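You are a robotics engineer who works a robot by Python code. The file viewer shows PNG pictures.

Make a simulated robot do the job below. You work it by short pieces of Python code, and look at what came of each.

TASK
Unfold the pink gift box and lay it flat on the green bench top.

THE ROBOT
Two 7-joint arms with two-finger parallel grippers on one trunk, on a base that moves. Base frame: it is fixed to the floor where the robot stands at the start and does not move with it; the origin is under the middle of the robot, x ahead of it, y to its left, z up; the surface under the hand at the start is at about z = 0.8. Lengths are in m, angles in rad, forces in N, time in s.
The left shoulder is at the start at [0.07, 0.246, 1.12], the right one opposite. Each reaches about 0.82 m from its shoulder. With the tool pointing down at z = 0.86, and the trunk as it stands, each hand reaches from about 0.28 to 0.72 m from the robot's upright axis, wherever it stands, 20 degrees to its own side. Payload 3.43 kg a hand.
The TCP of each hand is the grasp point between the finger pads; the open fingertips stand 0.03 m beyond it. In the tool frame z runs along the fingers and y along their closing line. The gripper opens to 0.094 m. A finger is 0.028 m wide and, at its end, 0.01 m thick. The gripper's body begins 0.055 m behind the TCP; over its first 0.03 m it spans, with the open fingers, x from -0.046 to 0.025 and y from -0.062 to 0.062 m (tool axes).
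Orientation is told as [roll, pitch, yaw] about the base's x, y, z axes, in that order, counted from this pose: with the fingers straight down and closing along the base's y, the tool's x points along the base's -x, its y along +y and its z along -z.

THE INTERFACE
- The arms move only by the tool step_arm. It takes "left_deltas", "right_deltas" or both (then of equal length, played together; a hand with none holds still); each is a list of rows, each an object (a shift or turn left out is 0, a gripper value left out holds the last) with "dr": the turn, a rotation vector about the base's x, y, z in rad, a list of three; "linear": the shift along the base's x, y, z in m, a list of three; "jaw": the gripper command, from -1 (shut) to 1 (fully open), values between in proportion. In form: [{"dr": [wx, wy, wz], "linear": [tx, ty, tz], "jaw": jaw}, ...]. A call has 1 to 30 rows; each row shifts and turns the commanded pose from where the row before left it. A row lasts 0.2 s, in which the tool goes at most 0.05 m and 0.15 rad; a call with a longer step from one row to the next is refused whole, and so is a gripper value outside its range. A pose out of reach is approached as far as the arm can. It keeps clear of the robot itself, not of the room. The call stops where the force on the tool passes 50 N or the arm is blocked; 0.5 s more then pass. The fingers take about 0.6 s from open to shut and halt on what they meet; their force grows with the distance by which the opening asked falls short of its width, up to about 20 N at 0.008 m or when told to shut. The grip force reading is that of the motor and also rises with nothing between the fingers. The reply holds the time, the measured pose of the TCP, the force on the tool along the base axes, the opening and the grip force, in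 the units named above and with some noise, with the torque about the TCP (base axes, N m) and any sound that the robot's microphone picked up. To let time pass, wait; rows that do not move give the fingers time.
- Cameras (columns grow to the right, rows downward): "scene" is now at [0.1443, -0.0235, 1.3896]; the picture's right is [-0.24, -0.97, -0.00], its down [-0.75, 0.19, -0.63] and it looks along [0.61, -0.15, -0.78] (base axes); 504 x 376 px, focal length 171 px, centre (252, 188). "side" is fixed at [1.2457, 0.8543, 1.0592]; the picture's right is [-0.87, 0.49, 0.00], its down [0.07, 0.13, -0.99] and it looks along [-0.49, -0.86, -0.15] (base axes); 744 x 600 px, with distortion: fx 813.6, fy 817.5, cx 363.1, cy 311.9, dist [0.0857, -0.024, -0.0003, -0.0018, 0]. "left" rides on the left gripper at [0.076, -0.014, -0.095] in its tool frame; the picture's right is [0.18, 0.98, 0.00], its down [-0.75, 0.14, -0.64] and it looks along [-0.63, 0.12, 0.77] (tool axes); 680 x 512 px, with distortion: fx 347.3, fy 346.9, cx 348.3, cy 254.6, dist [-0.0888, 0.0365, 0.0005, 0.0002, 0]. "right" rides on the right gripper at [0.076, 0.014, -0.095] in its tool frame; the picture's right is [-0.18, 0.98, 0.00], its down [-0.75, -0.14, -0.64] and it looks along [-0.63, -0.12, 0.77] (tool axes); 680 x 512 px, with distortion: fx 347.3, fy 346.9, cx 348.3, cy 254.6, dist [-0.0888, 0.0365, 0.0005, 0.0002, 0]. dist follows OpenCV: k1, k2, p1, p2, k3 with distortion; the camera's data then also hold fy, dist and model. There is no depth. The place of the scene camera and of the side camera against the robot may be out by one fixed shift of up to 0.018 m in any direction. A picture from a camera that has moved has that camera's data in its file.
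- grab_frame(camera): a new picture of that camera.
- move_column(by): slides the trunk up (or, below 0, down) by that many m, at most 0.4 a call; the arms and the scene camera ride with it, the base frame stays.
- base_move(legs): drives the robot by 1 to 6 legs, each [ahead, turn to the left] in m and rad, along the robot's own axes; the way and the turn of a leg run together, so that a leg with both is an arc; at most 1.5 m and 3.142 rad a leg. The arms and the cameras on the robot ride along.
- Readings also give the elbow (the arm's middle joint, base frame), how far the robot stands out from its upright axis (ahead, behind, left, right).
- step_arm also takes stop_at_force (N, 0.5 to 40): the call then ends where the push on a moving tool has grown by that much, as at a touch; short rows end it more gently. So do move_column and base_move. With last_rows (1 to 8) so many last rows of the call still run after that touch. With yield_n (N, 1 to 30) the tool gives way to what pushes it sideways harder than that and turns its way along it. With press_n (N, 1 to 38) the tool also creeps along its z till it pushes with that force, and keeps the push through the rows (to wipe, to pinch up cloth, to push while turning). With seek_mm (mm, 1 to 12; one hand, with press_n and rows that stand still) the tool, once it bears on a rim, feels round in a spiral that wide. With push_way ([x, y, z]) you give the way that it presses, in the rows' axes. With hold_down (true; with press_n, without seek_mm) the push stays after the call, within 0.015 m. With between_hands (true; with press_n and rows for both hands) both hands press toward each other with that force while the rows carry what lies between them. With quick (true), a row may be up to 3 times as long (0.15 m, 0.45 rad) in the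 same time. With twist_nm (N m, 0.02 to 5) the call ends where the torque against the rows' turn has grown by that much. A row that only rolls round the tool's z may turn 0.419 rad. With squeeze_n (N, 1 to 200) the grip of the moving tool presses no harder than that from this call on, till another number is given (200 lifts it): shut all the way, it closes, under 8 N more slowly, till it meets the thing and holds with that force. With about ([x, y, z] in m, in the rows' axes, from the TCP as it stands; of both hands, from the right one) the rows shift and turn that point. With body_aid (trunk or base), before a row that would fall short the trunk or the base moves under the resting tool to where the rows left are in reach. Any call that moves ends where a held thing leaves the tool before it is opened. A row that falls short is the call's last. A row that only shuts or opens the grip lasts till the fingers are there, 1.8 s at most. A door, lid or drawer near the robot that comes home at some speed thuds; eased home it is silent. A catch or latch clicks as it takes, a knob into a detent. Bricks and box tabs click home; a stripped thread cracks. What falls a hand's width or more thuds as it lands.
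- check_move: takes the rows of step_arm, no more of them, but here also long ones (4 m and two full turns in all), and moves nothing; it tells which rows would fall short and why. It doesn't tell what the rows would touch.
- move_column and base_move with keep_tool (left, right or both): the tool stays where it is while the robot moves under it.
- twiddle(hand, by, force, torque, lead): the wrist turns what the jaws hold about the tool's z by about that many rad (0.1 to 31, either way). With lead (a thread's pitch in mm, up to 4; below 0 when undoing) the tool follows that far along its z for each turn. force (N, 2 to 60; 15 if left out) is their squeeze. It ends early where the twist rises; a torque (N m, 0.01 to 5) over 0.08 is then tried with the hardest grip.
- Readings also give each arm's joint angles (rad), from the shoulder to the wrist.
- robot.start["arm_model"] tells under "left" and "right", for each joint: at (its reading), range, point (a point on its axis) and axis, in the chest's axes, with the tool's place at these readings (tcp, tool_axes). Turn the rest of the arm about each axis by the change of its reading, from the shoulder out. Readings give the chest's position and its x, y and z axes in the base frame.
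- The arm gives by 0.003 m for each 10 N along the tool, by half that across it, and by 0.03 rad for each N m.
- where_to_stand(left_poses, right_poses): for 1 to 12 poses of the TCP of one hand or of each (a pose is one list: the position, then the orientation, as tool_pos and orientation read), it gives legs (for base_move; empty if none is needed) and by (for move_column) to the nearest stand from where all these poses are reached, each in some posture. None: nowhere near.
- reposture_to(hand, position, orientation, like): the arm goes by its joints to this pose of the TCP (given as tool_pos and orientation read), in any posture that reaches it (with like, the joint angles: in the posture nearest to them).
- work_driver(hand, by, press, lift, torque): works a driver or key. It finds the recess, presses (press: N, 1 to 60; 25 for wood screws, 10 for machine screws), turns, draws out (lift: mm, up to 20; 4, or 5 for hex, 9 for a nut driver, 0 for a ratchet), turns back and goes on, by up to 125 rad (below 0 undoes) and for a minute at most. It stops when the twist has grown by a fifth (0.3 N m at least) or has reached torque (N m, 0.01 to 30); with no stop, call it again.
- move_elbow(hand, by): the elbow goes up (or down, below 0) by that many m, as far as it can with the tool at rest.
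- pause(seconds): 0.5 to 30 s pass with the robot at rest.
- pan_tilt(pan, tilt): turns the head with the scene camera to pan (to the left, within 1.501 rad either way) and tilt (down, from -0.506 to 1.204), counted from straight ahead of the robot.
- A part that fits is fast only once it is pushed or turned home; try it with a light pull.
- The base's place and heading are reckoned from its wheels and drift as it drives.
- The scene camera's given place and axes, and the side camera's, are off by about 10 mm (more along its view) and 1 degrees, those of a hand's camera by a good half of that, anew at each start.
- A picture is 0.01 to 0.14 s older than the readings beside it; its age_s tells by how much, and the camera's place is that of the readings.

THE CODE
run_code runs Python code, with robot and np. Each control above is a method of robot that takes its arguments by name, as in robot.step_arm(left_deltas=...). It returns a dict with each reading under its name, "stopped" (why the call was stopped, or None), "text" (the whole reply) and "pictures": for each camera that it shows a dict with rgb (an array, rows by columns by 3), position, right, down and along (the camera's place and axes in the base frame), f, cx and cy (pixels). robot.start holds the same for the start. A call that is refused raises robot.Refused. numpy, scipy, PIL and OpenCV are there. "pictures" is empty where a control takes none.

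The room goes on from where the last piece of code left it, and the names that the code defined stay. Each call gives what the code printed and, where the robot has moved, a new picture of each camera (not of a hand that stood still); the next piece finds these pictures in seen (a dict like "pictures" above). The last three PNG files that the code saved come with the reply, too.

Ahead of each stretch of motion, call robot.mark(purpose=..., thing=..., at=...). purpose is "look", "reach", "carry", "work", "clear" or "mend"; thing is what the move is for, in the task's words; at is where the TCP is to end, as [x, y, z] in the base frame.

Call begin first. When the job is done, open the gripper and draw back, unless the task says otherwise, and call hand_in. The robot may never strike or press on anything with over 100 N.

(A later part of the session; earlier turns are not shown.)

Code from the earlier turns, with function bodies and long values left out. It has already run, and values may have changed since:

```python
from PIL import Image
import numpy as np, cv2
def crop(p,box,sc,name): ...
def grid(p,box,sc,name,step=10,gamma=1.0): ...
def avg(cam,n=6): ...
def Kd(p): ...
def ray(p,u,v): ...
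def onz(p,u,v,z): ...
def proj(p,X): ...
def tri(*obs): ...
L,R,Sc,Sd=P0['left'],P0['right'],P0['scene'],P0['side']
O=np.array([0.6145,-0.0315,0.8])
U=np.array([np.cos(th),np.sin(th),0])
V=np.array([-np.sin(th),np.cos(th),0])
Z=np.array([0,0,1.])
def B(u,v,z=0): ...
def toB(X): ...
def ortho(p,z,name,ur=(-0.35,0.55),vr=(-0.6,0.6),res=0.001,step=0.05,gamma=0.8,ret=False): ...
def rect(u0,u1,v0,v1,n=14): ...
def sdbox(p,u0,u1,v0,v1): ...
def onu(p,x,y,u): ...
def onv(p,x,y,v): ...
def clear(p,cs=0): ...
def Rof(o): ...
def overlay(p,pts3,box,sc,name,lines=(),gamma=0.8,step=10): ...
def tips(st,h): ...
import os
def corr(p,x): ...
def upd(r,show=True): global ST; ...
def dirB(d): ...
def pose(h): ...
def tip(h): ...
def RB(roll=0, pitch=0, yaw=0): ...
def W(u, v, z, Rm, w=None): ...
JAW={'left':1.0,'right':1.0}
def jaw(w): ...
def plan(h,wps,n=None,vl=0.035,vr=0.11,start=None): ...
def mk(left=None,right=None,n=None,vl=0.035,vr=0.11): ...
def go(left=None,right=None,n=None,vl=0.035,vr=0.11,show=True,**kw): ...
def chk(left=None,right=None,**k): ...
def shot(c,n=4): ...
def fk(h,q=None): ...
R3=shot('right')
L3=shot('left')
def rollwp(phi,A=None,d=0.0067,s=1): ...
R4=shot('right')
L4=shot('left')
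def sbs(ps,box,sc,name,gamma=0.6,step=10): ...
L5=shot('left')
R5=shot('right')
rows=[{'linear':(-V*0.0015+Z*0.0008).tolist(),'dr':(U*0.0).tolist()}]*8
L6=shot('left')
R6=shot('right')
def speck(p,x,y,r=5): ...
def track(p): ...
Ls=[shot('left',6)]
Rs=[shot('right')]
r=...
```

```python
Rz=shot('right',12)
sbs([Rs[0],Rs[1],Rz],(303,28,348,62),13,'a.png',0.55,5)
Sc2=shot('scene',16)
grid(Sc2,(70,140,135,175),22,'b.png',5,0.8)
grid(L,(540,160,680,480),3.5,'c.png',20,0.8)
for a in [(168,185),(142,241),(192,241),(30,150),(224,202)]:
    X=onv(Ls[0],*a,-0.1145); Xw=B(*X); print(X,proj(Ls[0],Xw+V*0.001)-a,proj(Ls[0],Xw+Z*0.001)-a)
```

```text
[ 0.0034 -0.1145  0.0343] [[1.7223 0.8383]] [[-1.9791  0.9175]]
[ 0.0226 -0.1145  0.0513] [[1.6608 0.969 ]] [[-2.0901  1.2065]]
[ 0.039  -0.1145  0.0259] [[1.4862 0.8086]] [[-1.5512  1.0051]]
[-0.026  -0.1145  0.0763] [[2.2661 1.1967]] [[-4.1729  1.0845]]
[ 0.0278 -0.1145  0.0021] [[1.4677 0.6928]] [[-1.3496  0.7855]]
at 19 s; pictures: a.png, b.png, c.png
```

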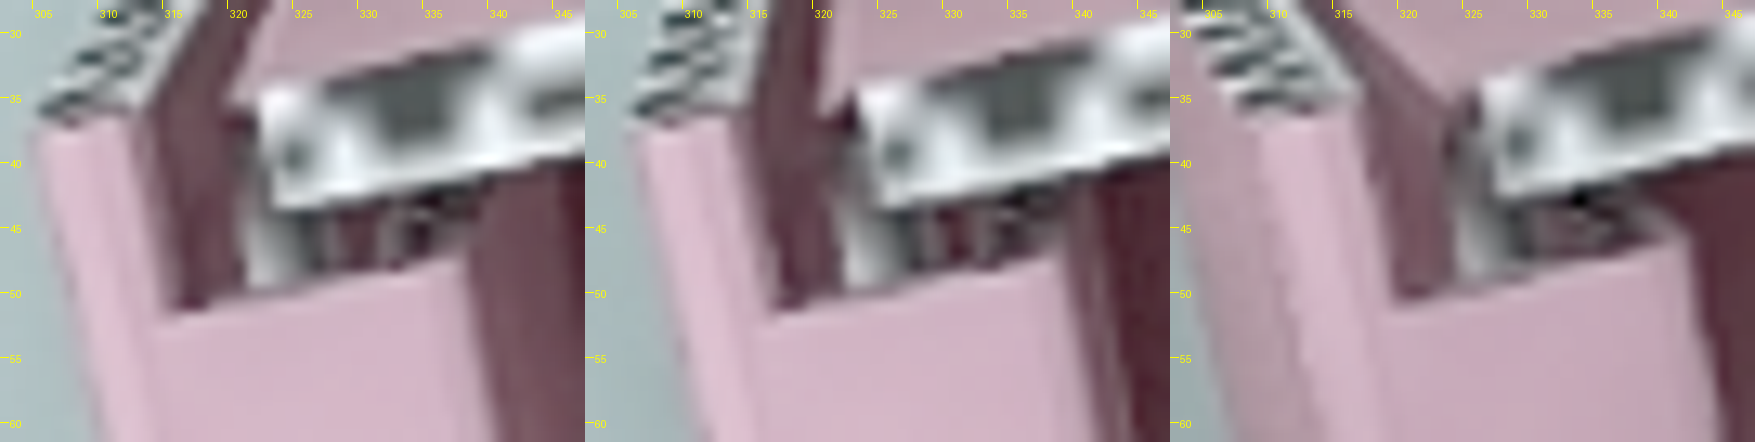

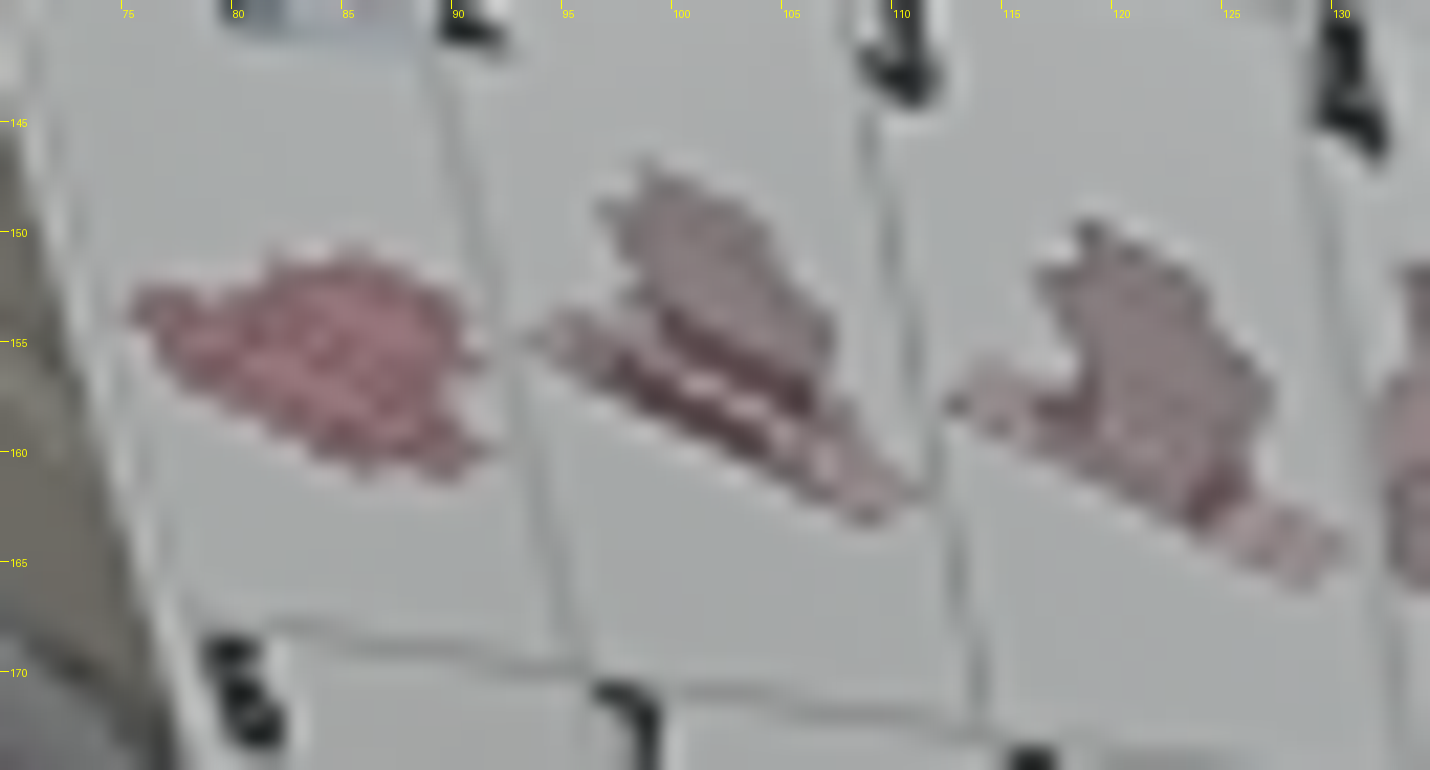

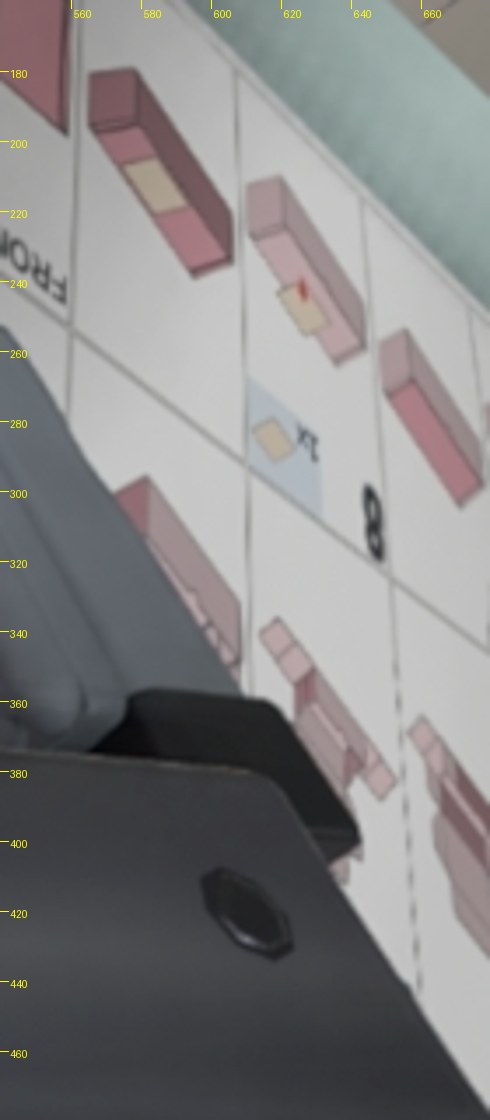

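```python
for i in range(4):
    r=upd(robot.step_arm(right_deltas=[{'linear':(-V*0.001+Z*0.0001).tolist()}]*2))
    Ls.append(shot('left',6));Rs.append(shot('right',6));print(track(Ls[-1]))
    F=dirB(r['right_ft_force'])
    if F[1]>25 or F[1]<10 or r['stopped']: break
sbs([Ls[3],Ls[-1]],(0,20,270,340),3,'a.png')
sbs([Rz,Rs[-1]],(295,15,360,70),13,'b.png',0.55,5)
```

```text
t 20.2 stopped: None
  left tip [-0.0033 -0.0421  0.0032] ori [-26.3  -0.1 -21.5] F(uvz) [-4.9 -8.4 37.1] T [-0.43  0.24 -0.14] w 0.0001 g 13.9
  right tip [-0.0037 -0.1192  0.0667] ori [ 10.3  -0.3 -21.4] F(uvz) [  2.9  18.8 -15.5] T [ 0.15 -0.18 -0.09] w 0.01 g 20.0
  | right joints allow a turn about the tool's z of: [2.618, -4.712]
[[167.8, 184.8], [140.9, 240.1], [192.4, 240.9], [224.8, 202.1], [221.0, 111.9]]
t 20.9 stopped: None
  left tip [-0.0018 -0.0437  0.0041] ori [-26.4  -0.2 -21.5] F(uvz) [-4.2 -9.6 35.9] T [-0.49  0.23 -0.14] w 0.0001 g 13.9
  right tip [-0.0031 -0.1209  0.0679] ori [ 10.4  -0.2 -21.5] F(uvz) [  1.8  21.6 -15. ] T [ 0.24 -0.17 -0.09] w 0.01 g 19.2
  | right joints allow a turn about the tool's z of: [2.618, -4.712]
[[167.8, 184.1], [140.7, 239.3], [192.2, 240.3], [224.8, 201.2], [222.1, 118.1]]
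t 21.5 stopped: None
  left tip [-0.0022 -0.0427  0.004 ] ori [-26.5  -0.1 -21.6] F(uvz) [ -4.8 -10.6  35.9] T [-0.55  0.21 -0.19] w 0.0001 g 13.5
  right tip [-0.0035 -0.122   0.0669] ori [ 10.7  -0.1 -21.7] F(uvz) [  3.9  22.7 -14.3] T [ 0.27 -0.09 -0.21] w 0.01 g 20.3
  | right joints allow a turn about the tool's z of: [2.618, -4.712]
[[167.3, 183.2], [140.1, 238.9], [192.2, 239.8], [223.8, 201.1], [221.1, 111.0]]
t 22.0 stopped: None
  left tip [-0.0021 -0.0435  0.0045] ori [-26.8  -0.3 -21.6] F(uvz) [ -3.3 -12.6  34.9] T [-0.61  0.17 -0.1 ] w 0.0001 g 14.2
  right tip [-0.0048 -0.1237  0.0672] ori [ 10.7  -0.1 -21.8] F(uvz) [  3.5  21.7 -13.2] T [ 0.31 -0.13 -0.22] w 0.01 g 20.1
  | right joints allow a turn about the tool's z of: [2.618, -4.712]
[[166.3, 181.3], [139.0, 236.8], [190.8, 237.8], [222.8, 198.9], [221.0, 110.0]]
at 22 s; pictures: scene, right, left, side, a.png, b.png
```

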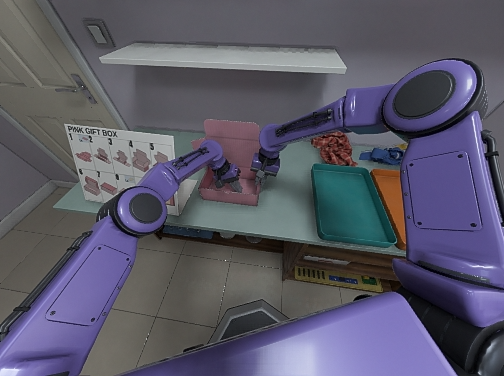

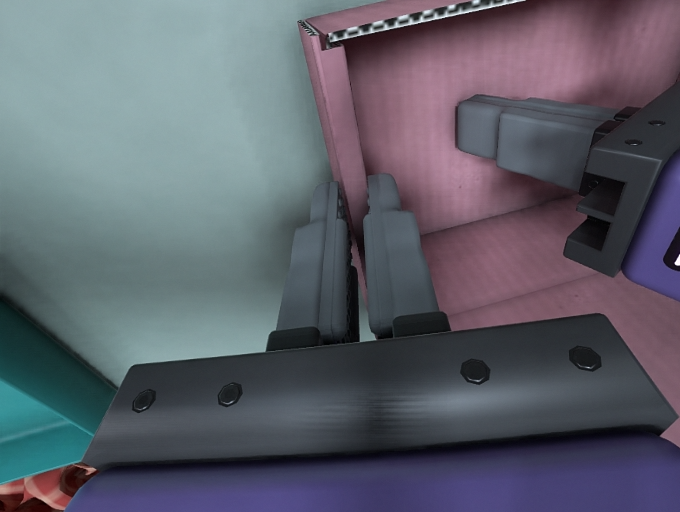

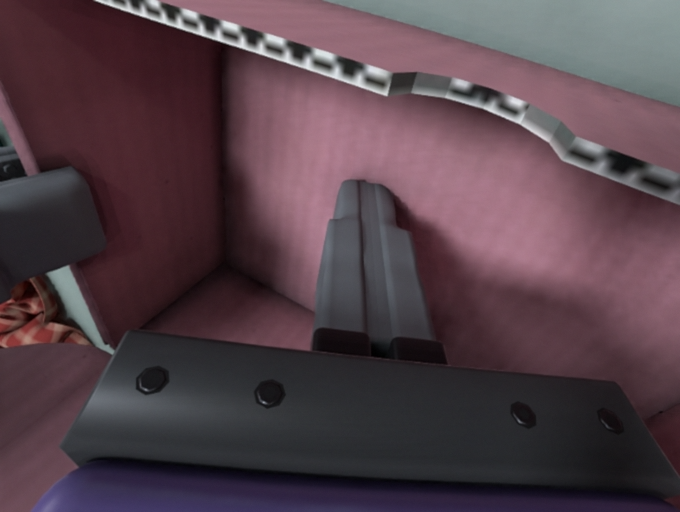

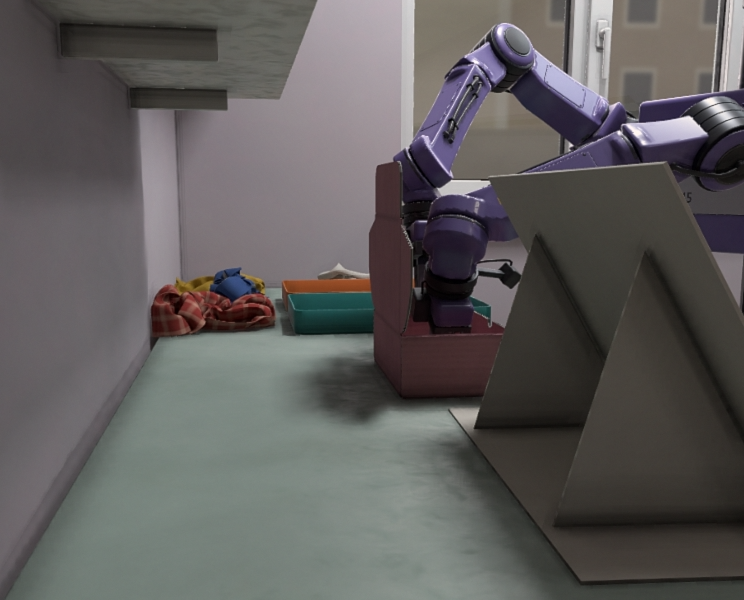

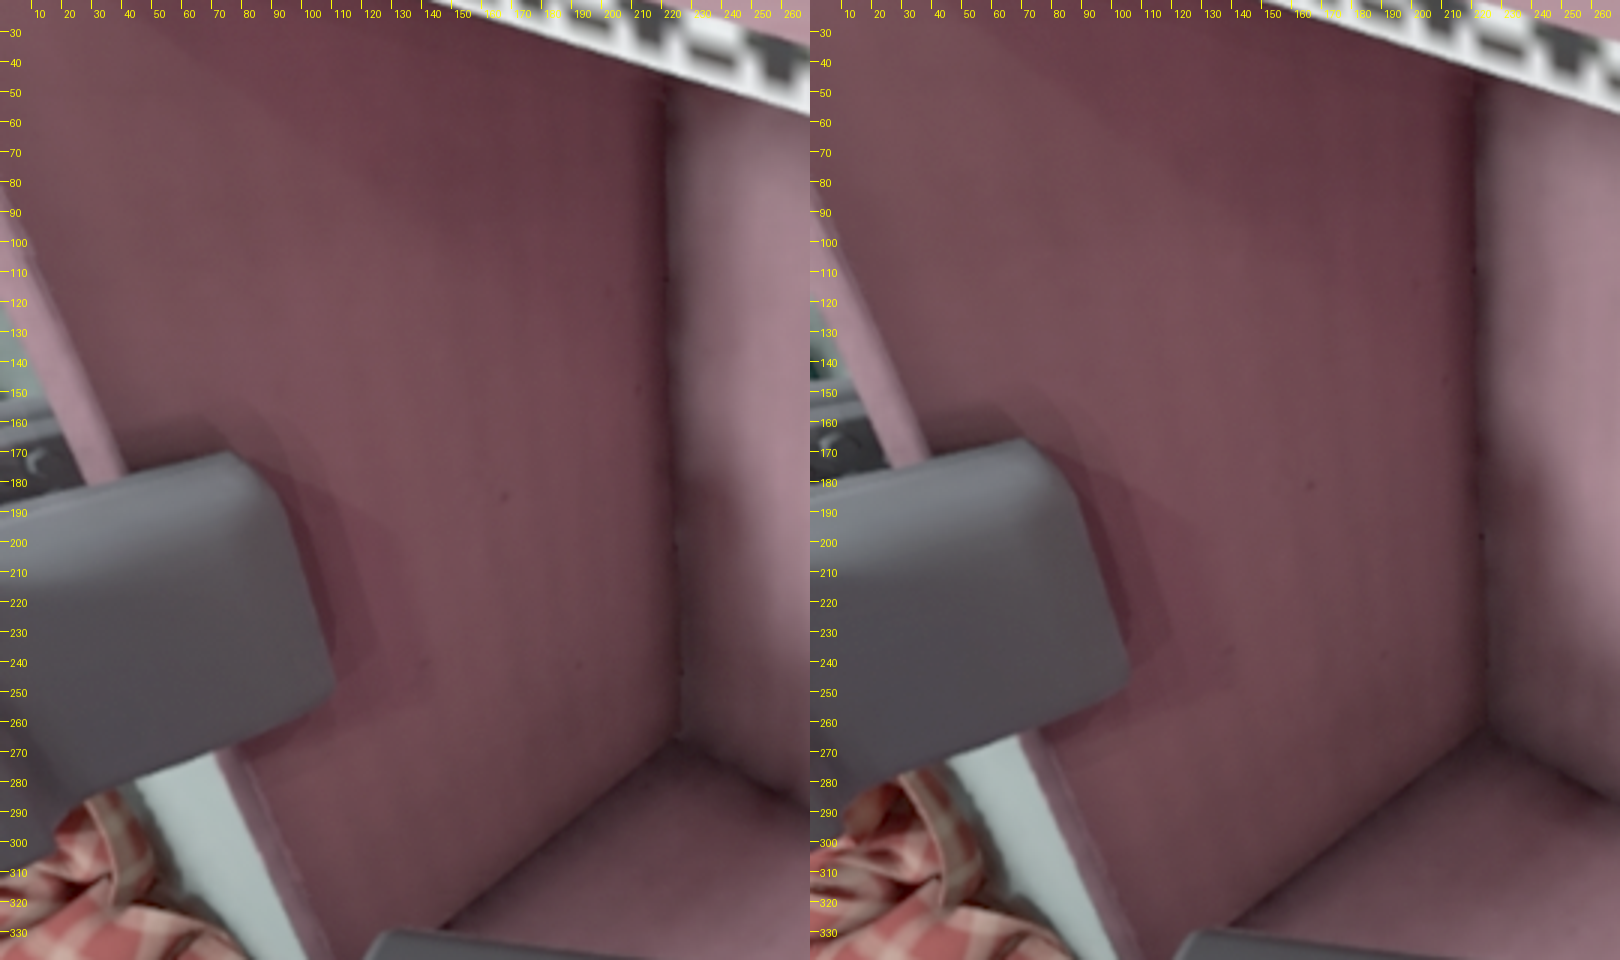

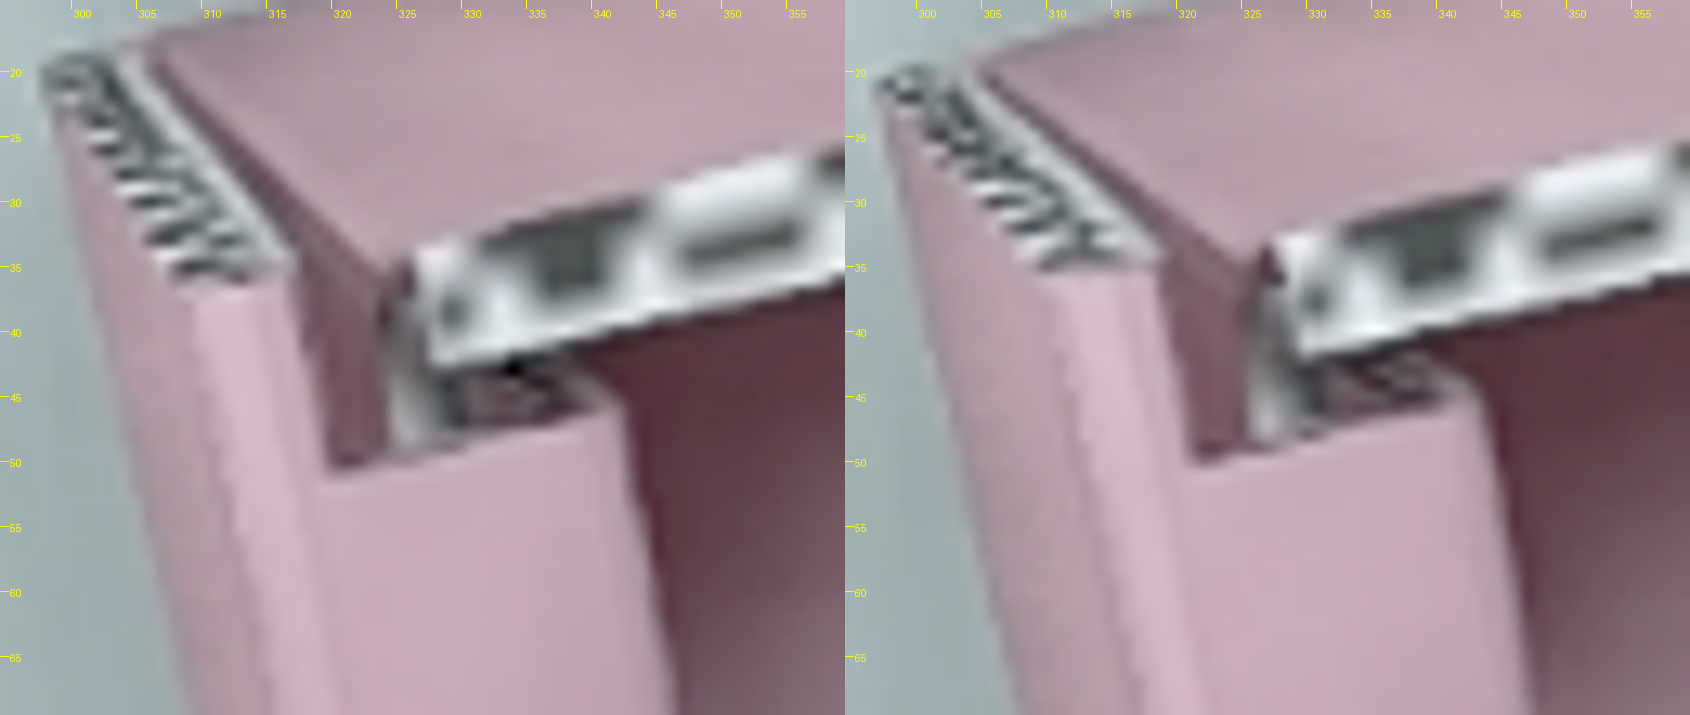

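```python
robot.mark(purpose='work',thing='right side wall of the pink gift box: ease off',at=W(-0.004,-0.119,0.0665,RB(roll=10))[0].tolist())
r=upd(robot.step_arm(right_deltas=[{'linear':(V*0.003-Z*0.0015).tolist()}]*4))
Ls.append(shot('left',6));Rs.append(shot('right',8));print(track(Ls[-1]))
sbs([Rs[-2],Rs[-1]],(295,15,360,70),13,'b.png',0.55,5)
sbs([Ls[-2],Ls[-1]],(0,20,270,370),3,'a.png')
```

```text
t 23.2 stopped: None
  left tip [-0.0022 -0.0435  0.0045] ori [-26.2  -0.5 -21.5] F(uvz) [-0.3 -9.5 32.9] T [-0.45  0.09 -0.05] w 0.0001 g 13.8
  right tip [-0.0056 -0.1238  0.0683] ori [  9.7  -0.1 -21.8] F(uvz) [ 0.3 -3.1 -0.1] T [-0.3   0.1  -0.13] w 0.0098 g 20.1
  | right joints allow a turn about the tool's z of: [2.618, -4.712]
[[165.8, 182.3], [139.1, 238.1], [190.5, 238.3], [222.1, 198.9], [219.8, 110.1]]
at 23 s; pictures: scene, side, b.png, a.png
```

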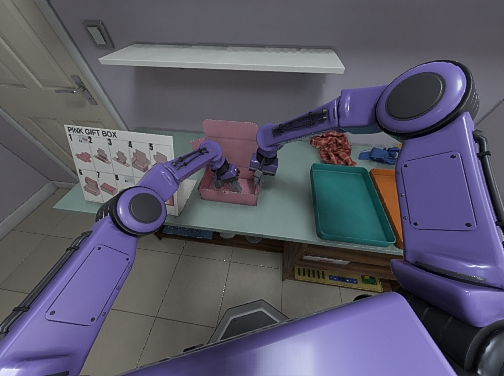

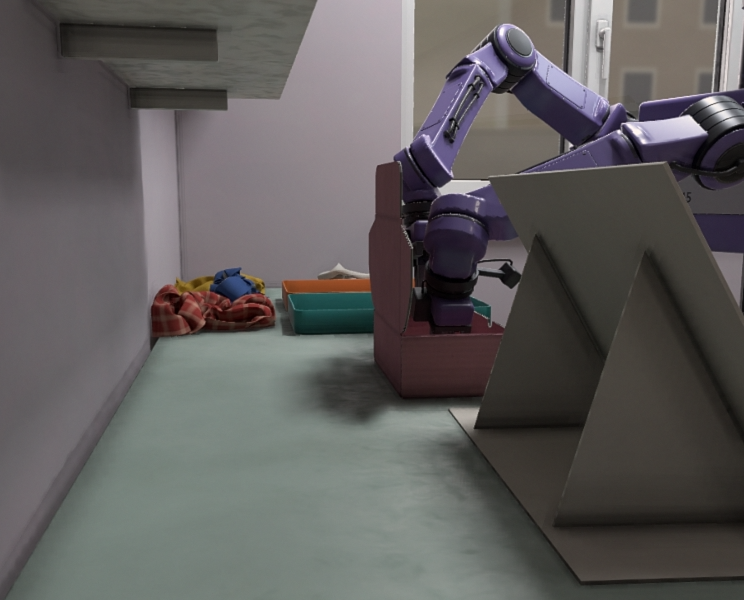

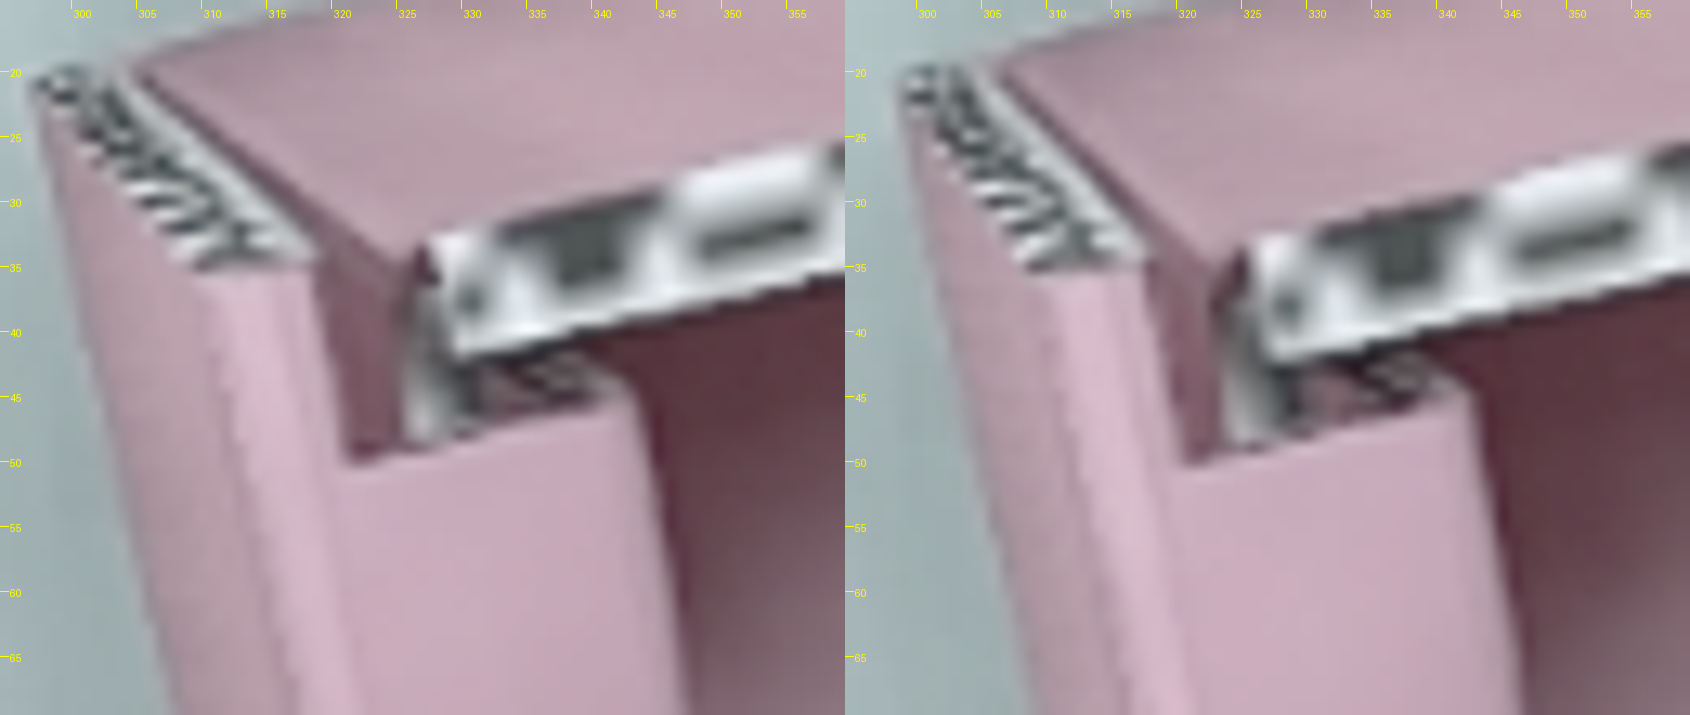

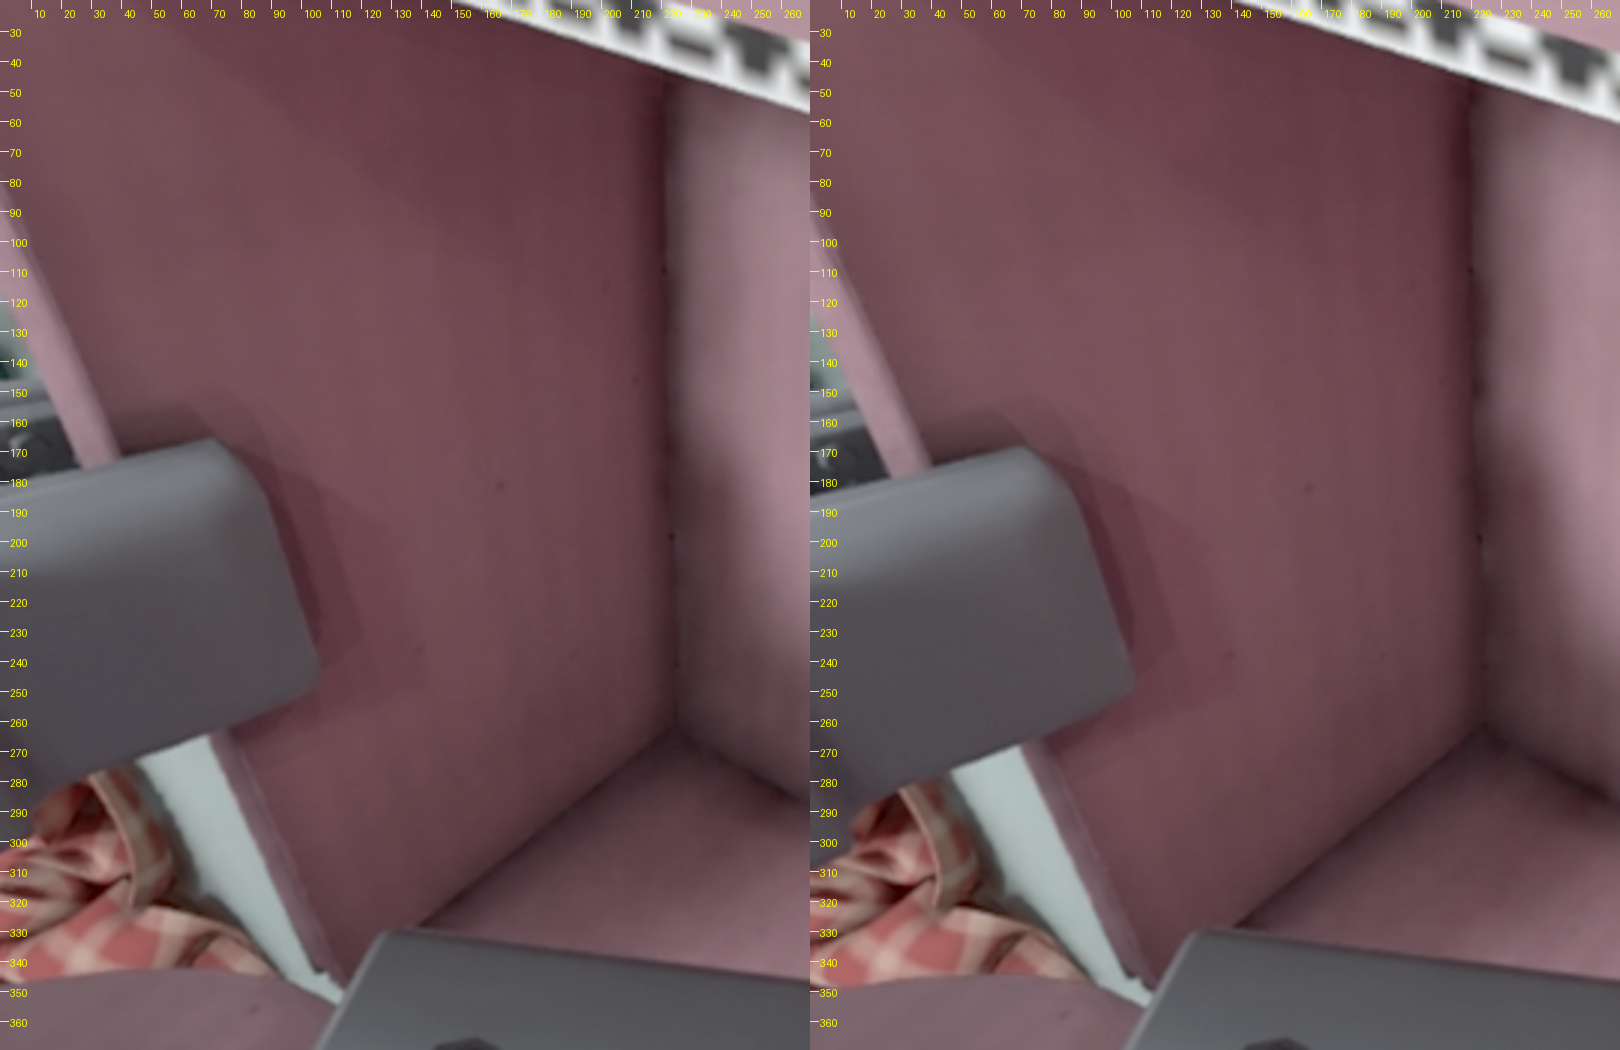

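```python
robot.mark(purpose='work',thing='right inner wall of the pink gift box: lift its tabs out',at=W(-0.004,-0.124,0.072,RB(roll=-3))[0].tolist())
r=robot.step_arm(right_deltas=[{'jaw':jaw(0.018)}]); JAW['right']=jaw(0.018); upd(r,False)
Lo=shot('left',8); print('open',track(Lo))
go(right=[W(-0.004,-0.1240,0.066,RB(roll=-2),0.018)],n=3,show=False)
r=upd(robot.step_arm(right_deltas=[{'jaw':-1}],squeeze_n=10)); JAW['right']=-1
r=upd(robot.step_arm(right_deltas=[{'linear':(-V*0.002).tolist()}]*3))
Ls=[shot('left',6)];Rs=[shot('right',6)];print(track(Ls[-1]))
for i in range(3):
    r=upd(robot.step_arm(right_deltas=[{'linear':(Z*0.0016).tolist()}]*2))
    Ls.append(shot('left',6));Rs.append(shot('right',6));print(track(Ls[-1]))
    F=dirB(r['right_ft_force'])
    if F[2]<-19 or r['stopped']: break
sbs([Lo,Ls[0],Ls[-1]],(0,20,260,350),2.4,'a.png')
sbs([Rs[0],Rs[-1]],(290,0,400,200),6,'b.png',0.55,10)
```

```text
open [[165.9, 181.8], [139.2, 236.9], [190.9, 237.6], [222.9, 198.9], [220.1, 109.1]]
t 27.1 stopped: None
  left tip [-0.0022 -0.0434  0.0045] ori [-26.2  -0.6 -21.2] F(uvz) [-0.5 -9.6 34.8] T [-0.46  0.12  0.  ] w 0.0001 g 14.1
  right tip [-0.0034 -0.124   0.0652] ori [ -2.1  -0.1 -21.4] F(uvz) [ 0.9 -1.4 -0.3] T [ 0.01 -0.14 -0.14] w 0.0094 g 9.9
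  | right joints allow a turn about the tool's z of: [2.269, -4.887]
t 27.9 stopped: None
  left tip [-0.0022 -0.0432  0.0045] ori [-26.4  -0.5 -21.3] F(uvz) [  0.6 -11.5  36. ] T [-0.54  0.1   0.04] w 0.0001 g 13.8
  right tip [-0.0032 -0.1255  0.0657] ori [ -1.6   0.  -21.5] F(uvz) [-1.1  7.9 -0.4] T [ 0.27 -0.1  -0.14] w 0.0094 g 9.6
  | right joints allow a turn about the tool's z of: [2.269, -4.887]
[[164.7, 180.2], [138.0, 235.9], [188.6, 236.8], [221.7, 198.0], [219.2, 107.9]]
t 28.6 stopped: None
  left tip [-0.0021 -0.0432  0.0044] ori [-26.4  -0.6 -21.3] F(uvz) [ -1.5 -12.2  36.7] T [-0.58  0.21  0.07] w 0.0001 g 14.3
  right tip [-0.0032 -0.1255  0.0657] ori [ -1.4   0.  -21.5] F(uvz) [-0.1 10.2 -5.3] T [ 0.27 -0.15 -0.14] w 0.0094 g 10.0
  | right joints allow a turn about the tool's z of: [2.269, -4.887]
[[164.6, 179.9], [137.9, 235.7], [188.8, 236.4], [221.9, 197.9], [219.7, 107.9]]
t 29.2 stopped: None
  left tip [-0.0022 -0.0433  0.0045] ori [-26.6  -0.4 -21.2] F(uvz) [ -3.6 -11.5  37.8] T [-0.55  0.22  0.04] w 0.0001 g 14.2
  right tip [-0.0032 -0.1255  0.0658] ori [ -1.4   0.1 -21.5] F(uvz) [ -1.   10.4 -11.6] T [ 0.35 -0.09 -0.13] w 0.0095 g 9.5
  | right joints allow a turn about the tool's z of: [2.269, -4.887]
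[[164.6, 179.8], [137.3, 235.6], [188.7, 236.3], [221.8, 197.9], [219.7, 107.9]]
t 29.9 stopped: None
  left tip [-0.0021 -0.0433  0.0045] ori [-26.6  -0.3 -21.1] F(uvz) [ -1.9 -11.3  36.3] T [-0.51  0.15  0.1 ] w 0.0001 g 13.7
  right tip [-0.004  -0.1252  0.0679] ori [ -1.4   0.3 -21.7] F(uvz) [  0.2  11.2 -14.9] T [ 0.32 -0.02 -0.12] w 0.0098 g 11.0
  | right joints allow a turn about the tool's z of: [2.269, -4.887]
[[164.7, 179.8], [138.0, 235.6], [188.6, 236.6], [221.9, 198.0], [219.8, 107.9]]
at 30 s; pictures: scene, right, side, a.png, b.png
```

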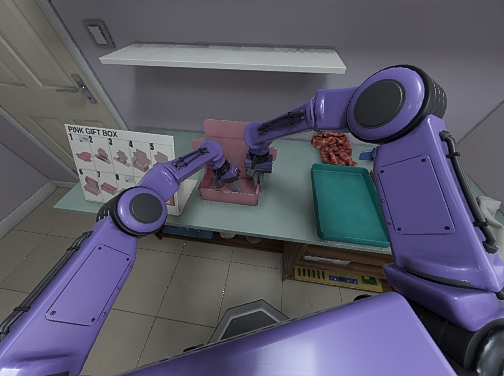

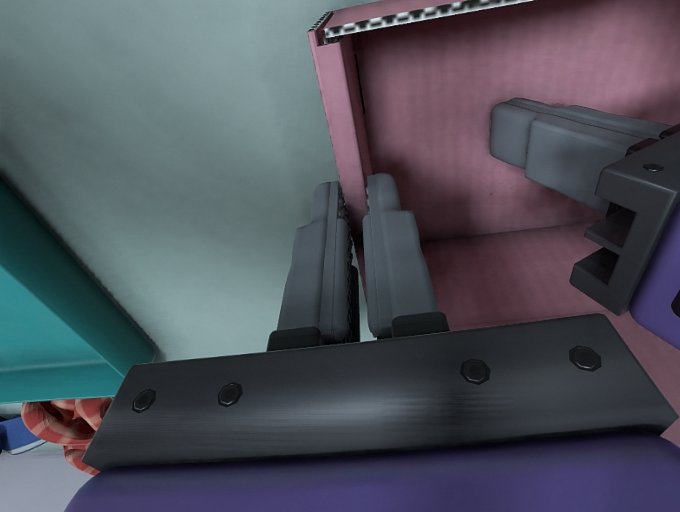

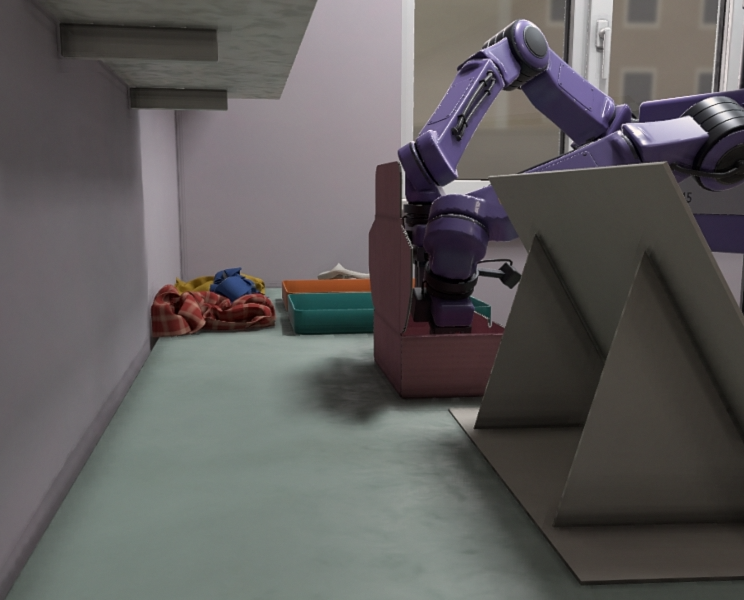

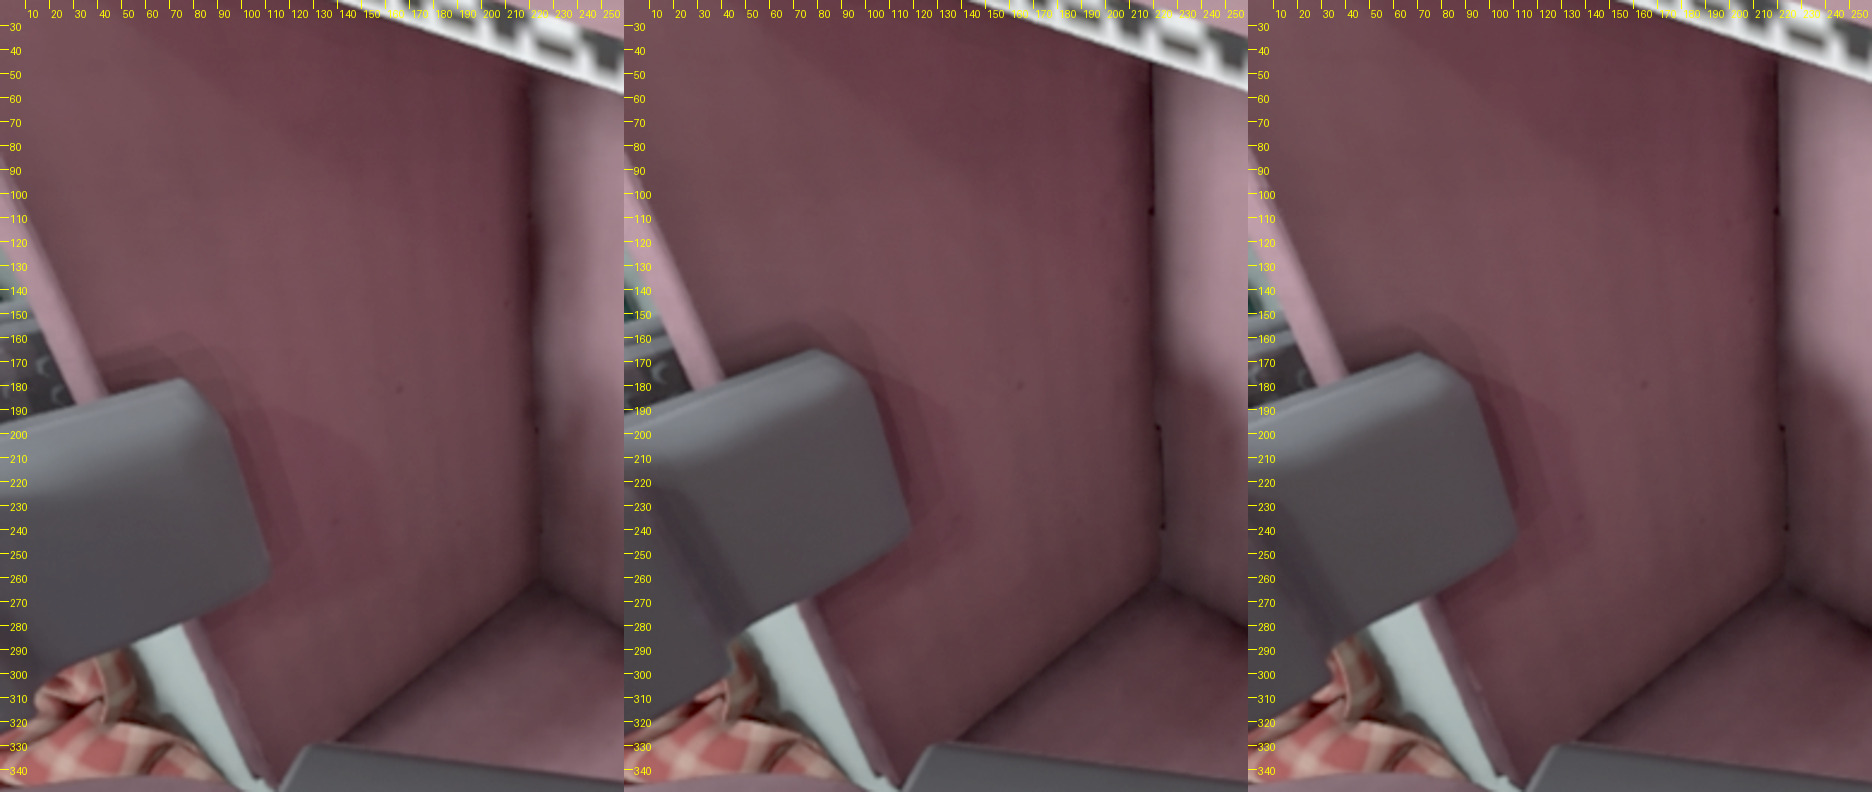

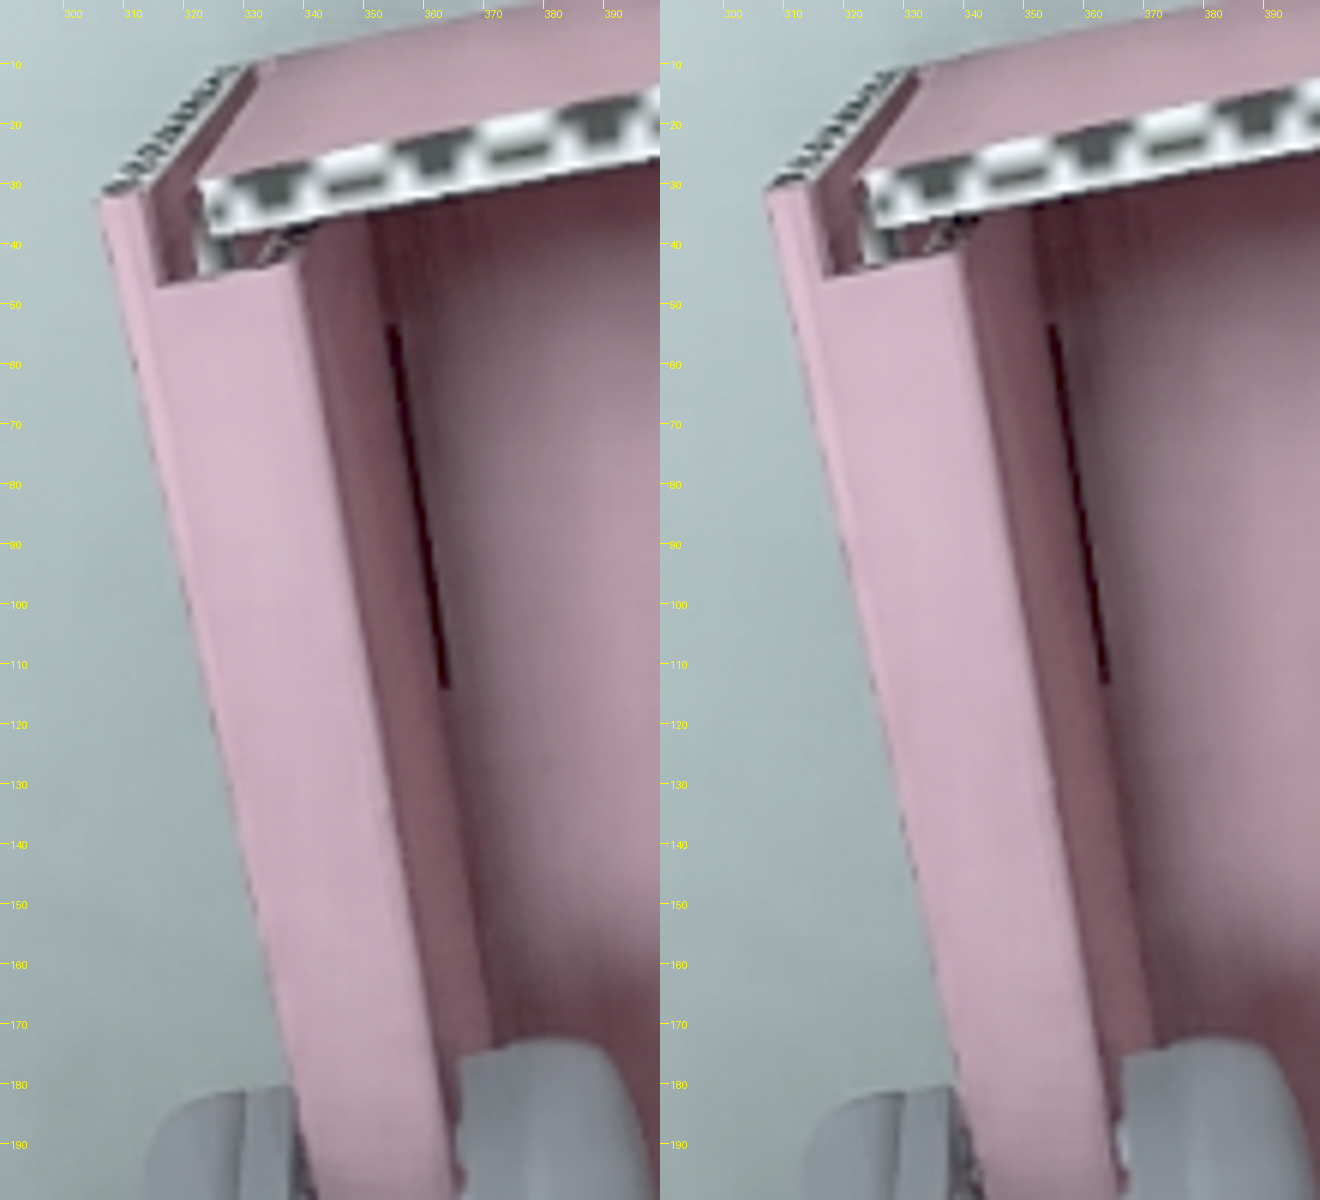

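```python
r=upd(robot.step_arm(right_deltas=[{'jaw':-1}],squeeze_n=200))
for i in range(4):
    Rm=pose('right')[1]
    r=upd(robot.step_arm(right_deltas=[{'linear':(Z*0.0012).tolist(),'dr':(U*0.008).tolist()}]*2,about=(0.024*Rm[:,2]).tolist()))
    Ls.append(shot('left',6));Rs.append(shot('right',6));print(track(Ls[-1]))
    F=dirB(r['right_ft_force'])
    if F[2]<-26 or F[2]>-10 or r['stopped']: break
sbs([Ls[3],Ls[-1]],(0,20,260,350),3,'a.png')
sbs([Rs[3],Rs[-1]],(290,0,400,200),6,'b.png',0.55,10)
```

```text
t 30.5 stopped: None
  left tip [-0.0021 -0.0433  0.0045] ori [-26.6  -0.3 -21.1] F(uvz) [ -3.  -11.1  35.3] T [-0.52  0.23  0.06] w 0.0001 g 13.5
  right tip [-0.0041 -0.1252  0.0683] ori [ -1.5   0.3 -21.8] F(uvz) [  1.   11.9 -15.4] T [ 0.38  0.01 -0.07] w 0.0089 g 19.4
  | right joints allow a turn about the tool's z of: [2.269, -4.887]
t 31.2 stopped: None
  left tip [-0.0022 -0.0433  0.0045] ori [-26.6  -0.2 -21.1] F(uvz) [ -5.  -10.9  36.1] T [-0.52  0.25  0.07] w 0.0001 g 13.6
  right tip [-0.004  -0.1252  0.0683] ori [ -1.    0.2 -21.7] F(uvz) [  1.1  11.4 -18.6] T [ 0.3  -0.11 -0.19] w 0.0089 g 19.3
  | right joints allow a turn about the tool's z of: [2.269, -4.887]
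[[164.6, 180.0], [137.3, 235.7], [188.6, 236.7], [221.9, 198.0], [219.9, 108.0]]
t 31.8 stopped: None
  left tip [-0.0021 -0.0432  0.0045] ori [-26.6  -0.1 -21.1] F(uvz) [ -5.  -11.4  36.7] T [-0.56  0.2   0.08] w 0.0001 g 13.6
  right tip [-0.0032 -0.125   0.0691] ori [  0.1   0.1 -21.6] F(uvz) [  1.1  12.8 -24.4] T [ 0.29 -0.14 -0.24] w 0.009 g 19.7
  | right joints allow a turn about the tool's z of: [2.269, -4.887]
[[165.0, 180.3], [137.0, 235.9], [188.9, 237.7], [221.8, 198.1], [220.1, 108.9]]
t 32.7 stopped: None
  left tip [-0.0007 -0.046   0.0051] ori [-26.6  -0.2 -21.1] F(uvz) [ -6.3 -11.2  38.6] T [-0.56  0.24  0.05] w 0.0001 g 13.4
  right tip [-0.0041 -0.1244  0.0705] ori [  1.    0.2 -21.6] F(uvz) [  4.6  11.4 -27. ] T [ 0.27 -0.15 -0.15] w 0.0089 g 19.2
  | right joints allow a turn about the tool's z of: [2.269, -4.887]
[[164.0, 181.3], [136.6, 236.9], [188.1, 238.2], [221.0, 199.0], [219.2, 109.1]]
at 33 s; pictures: scene, side, a.png, b.png
```

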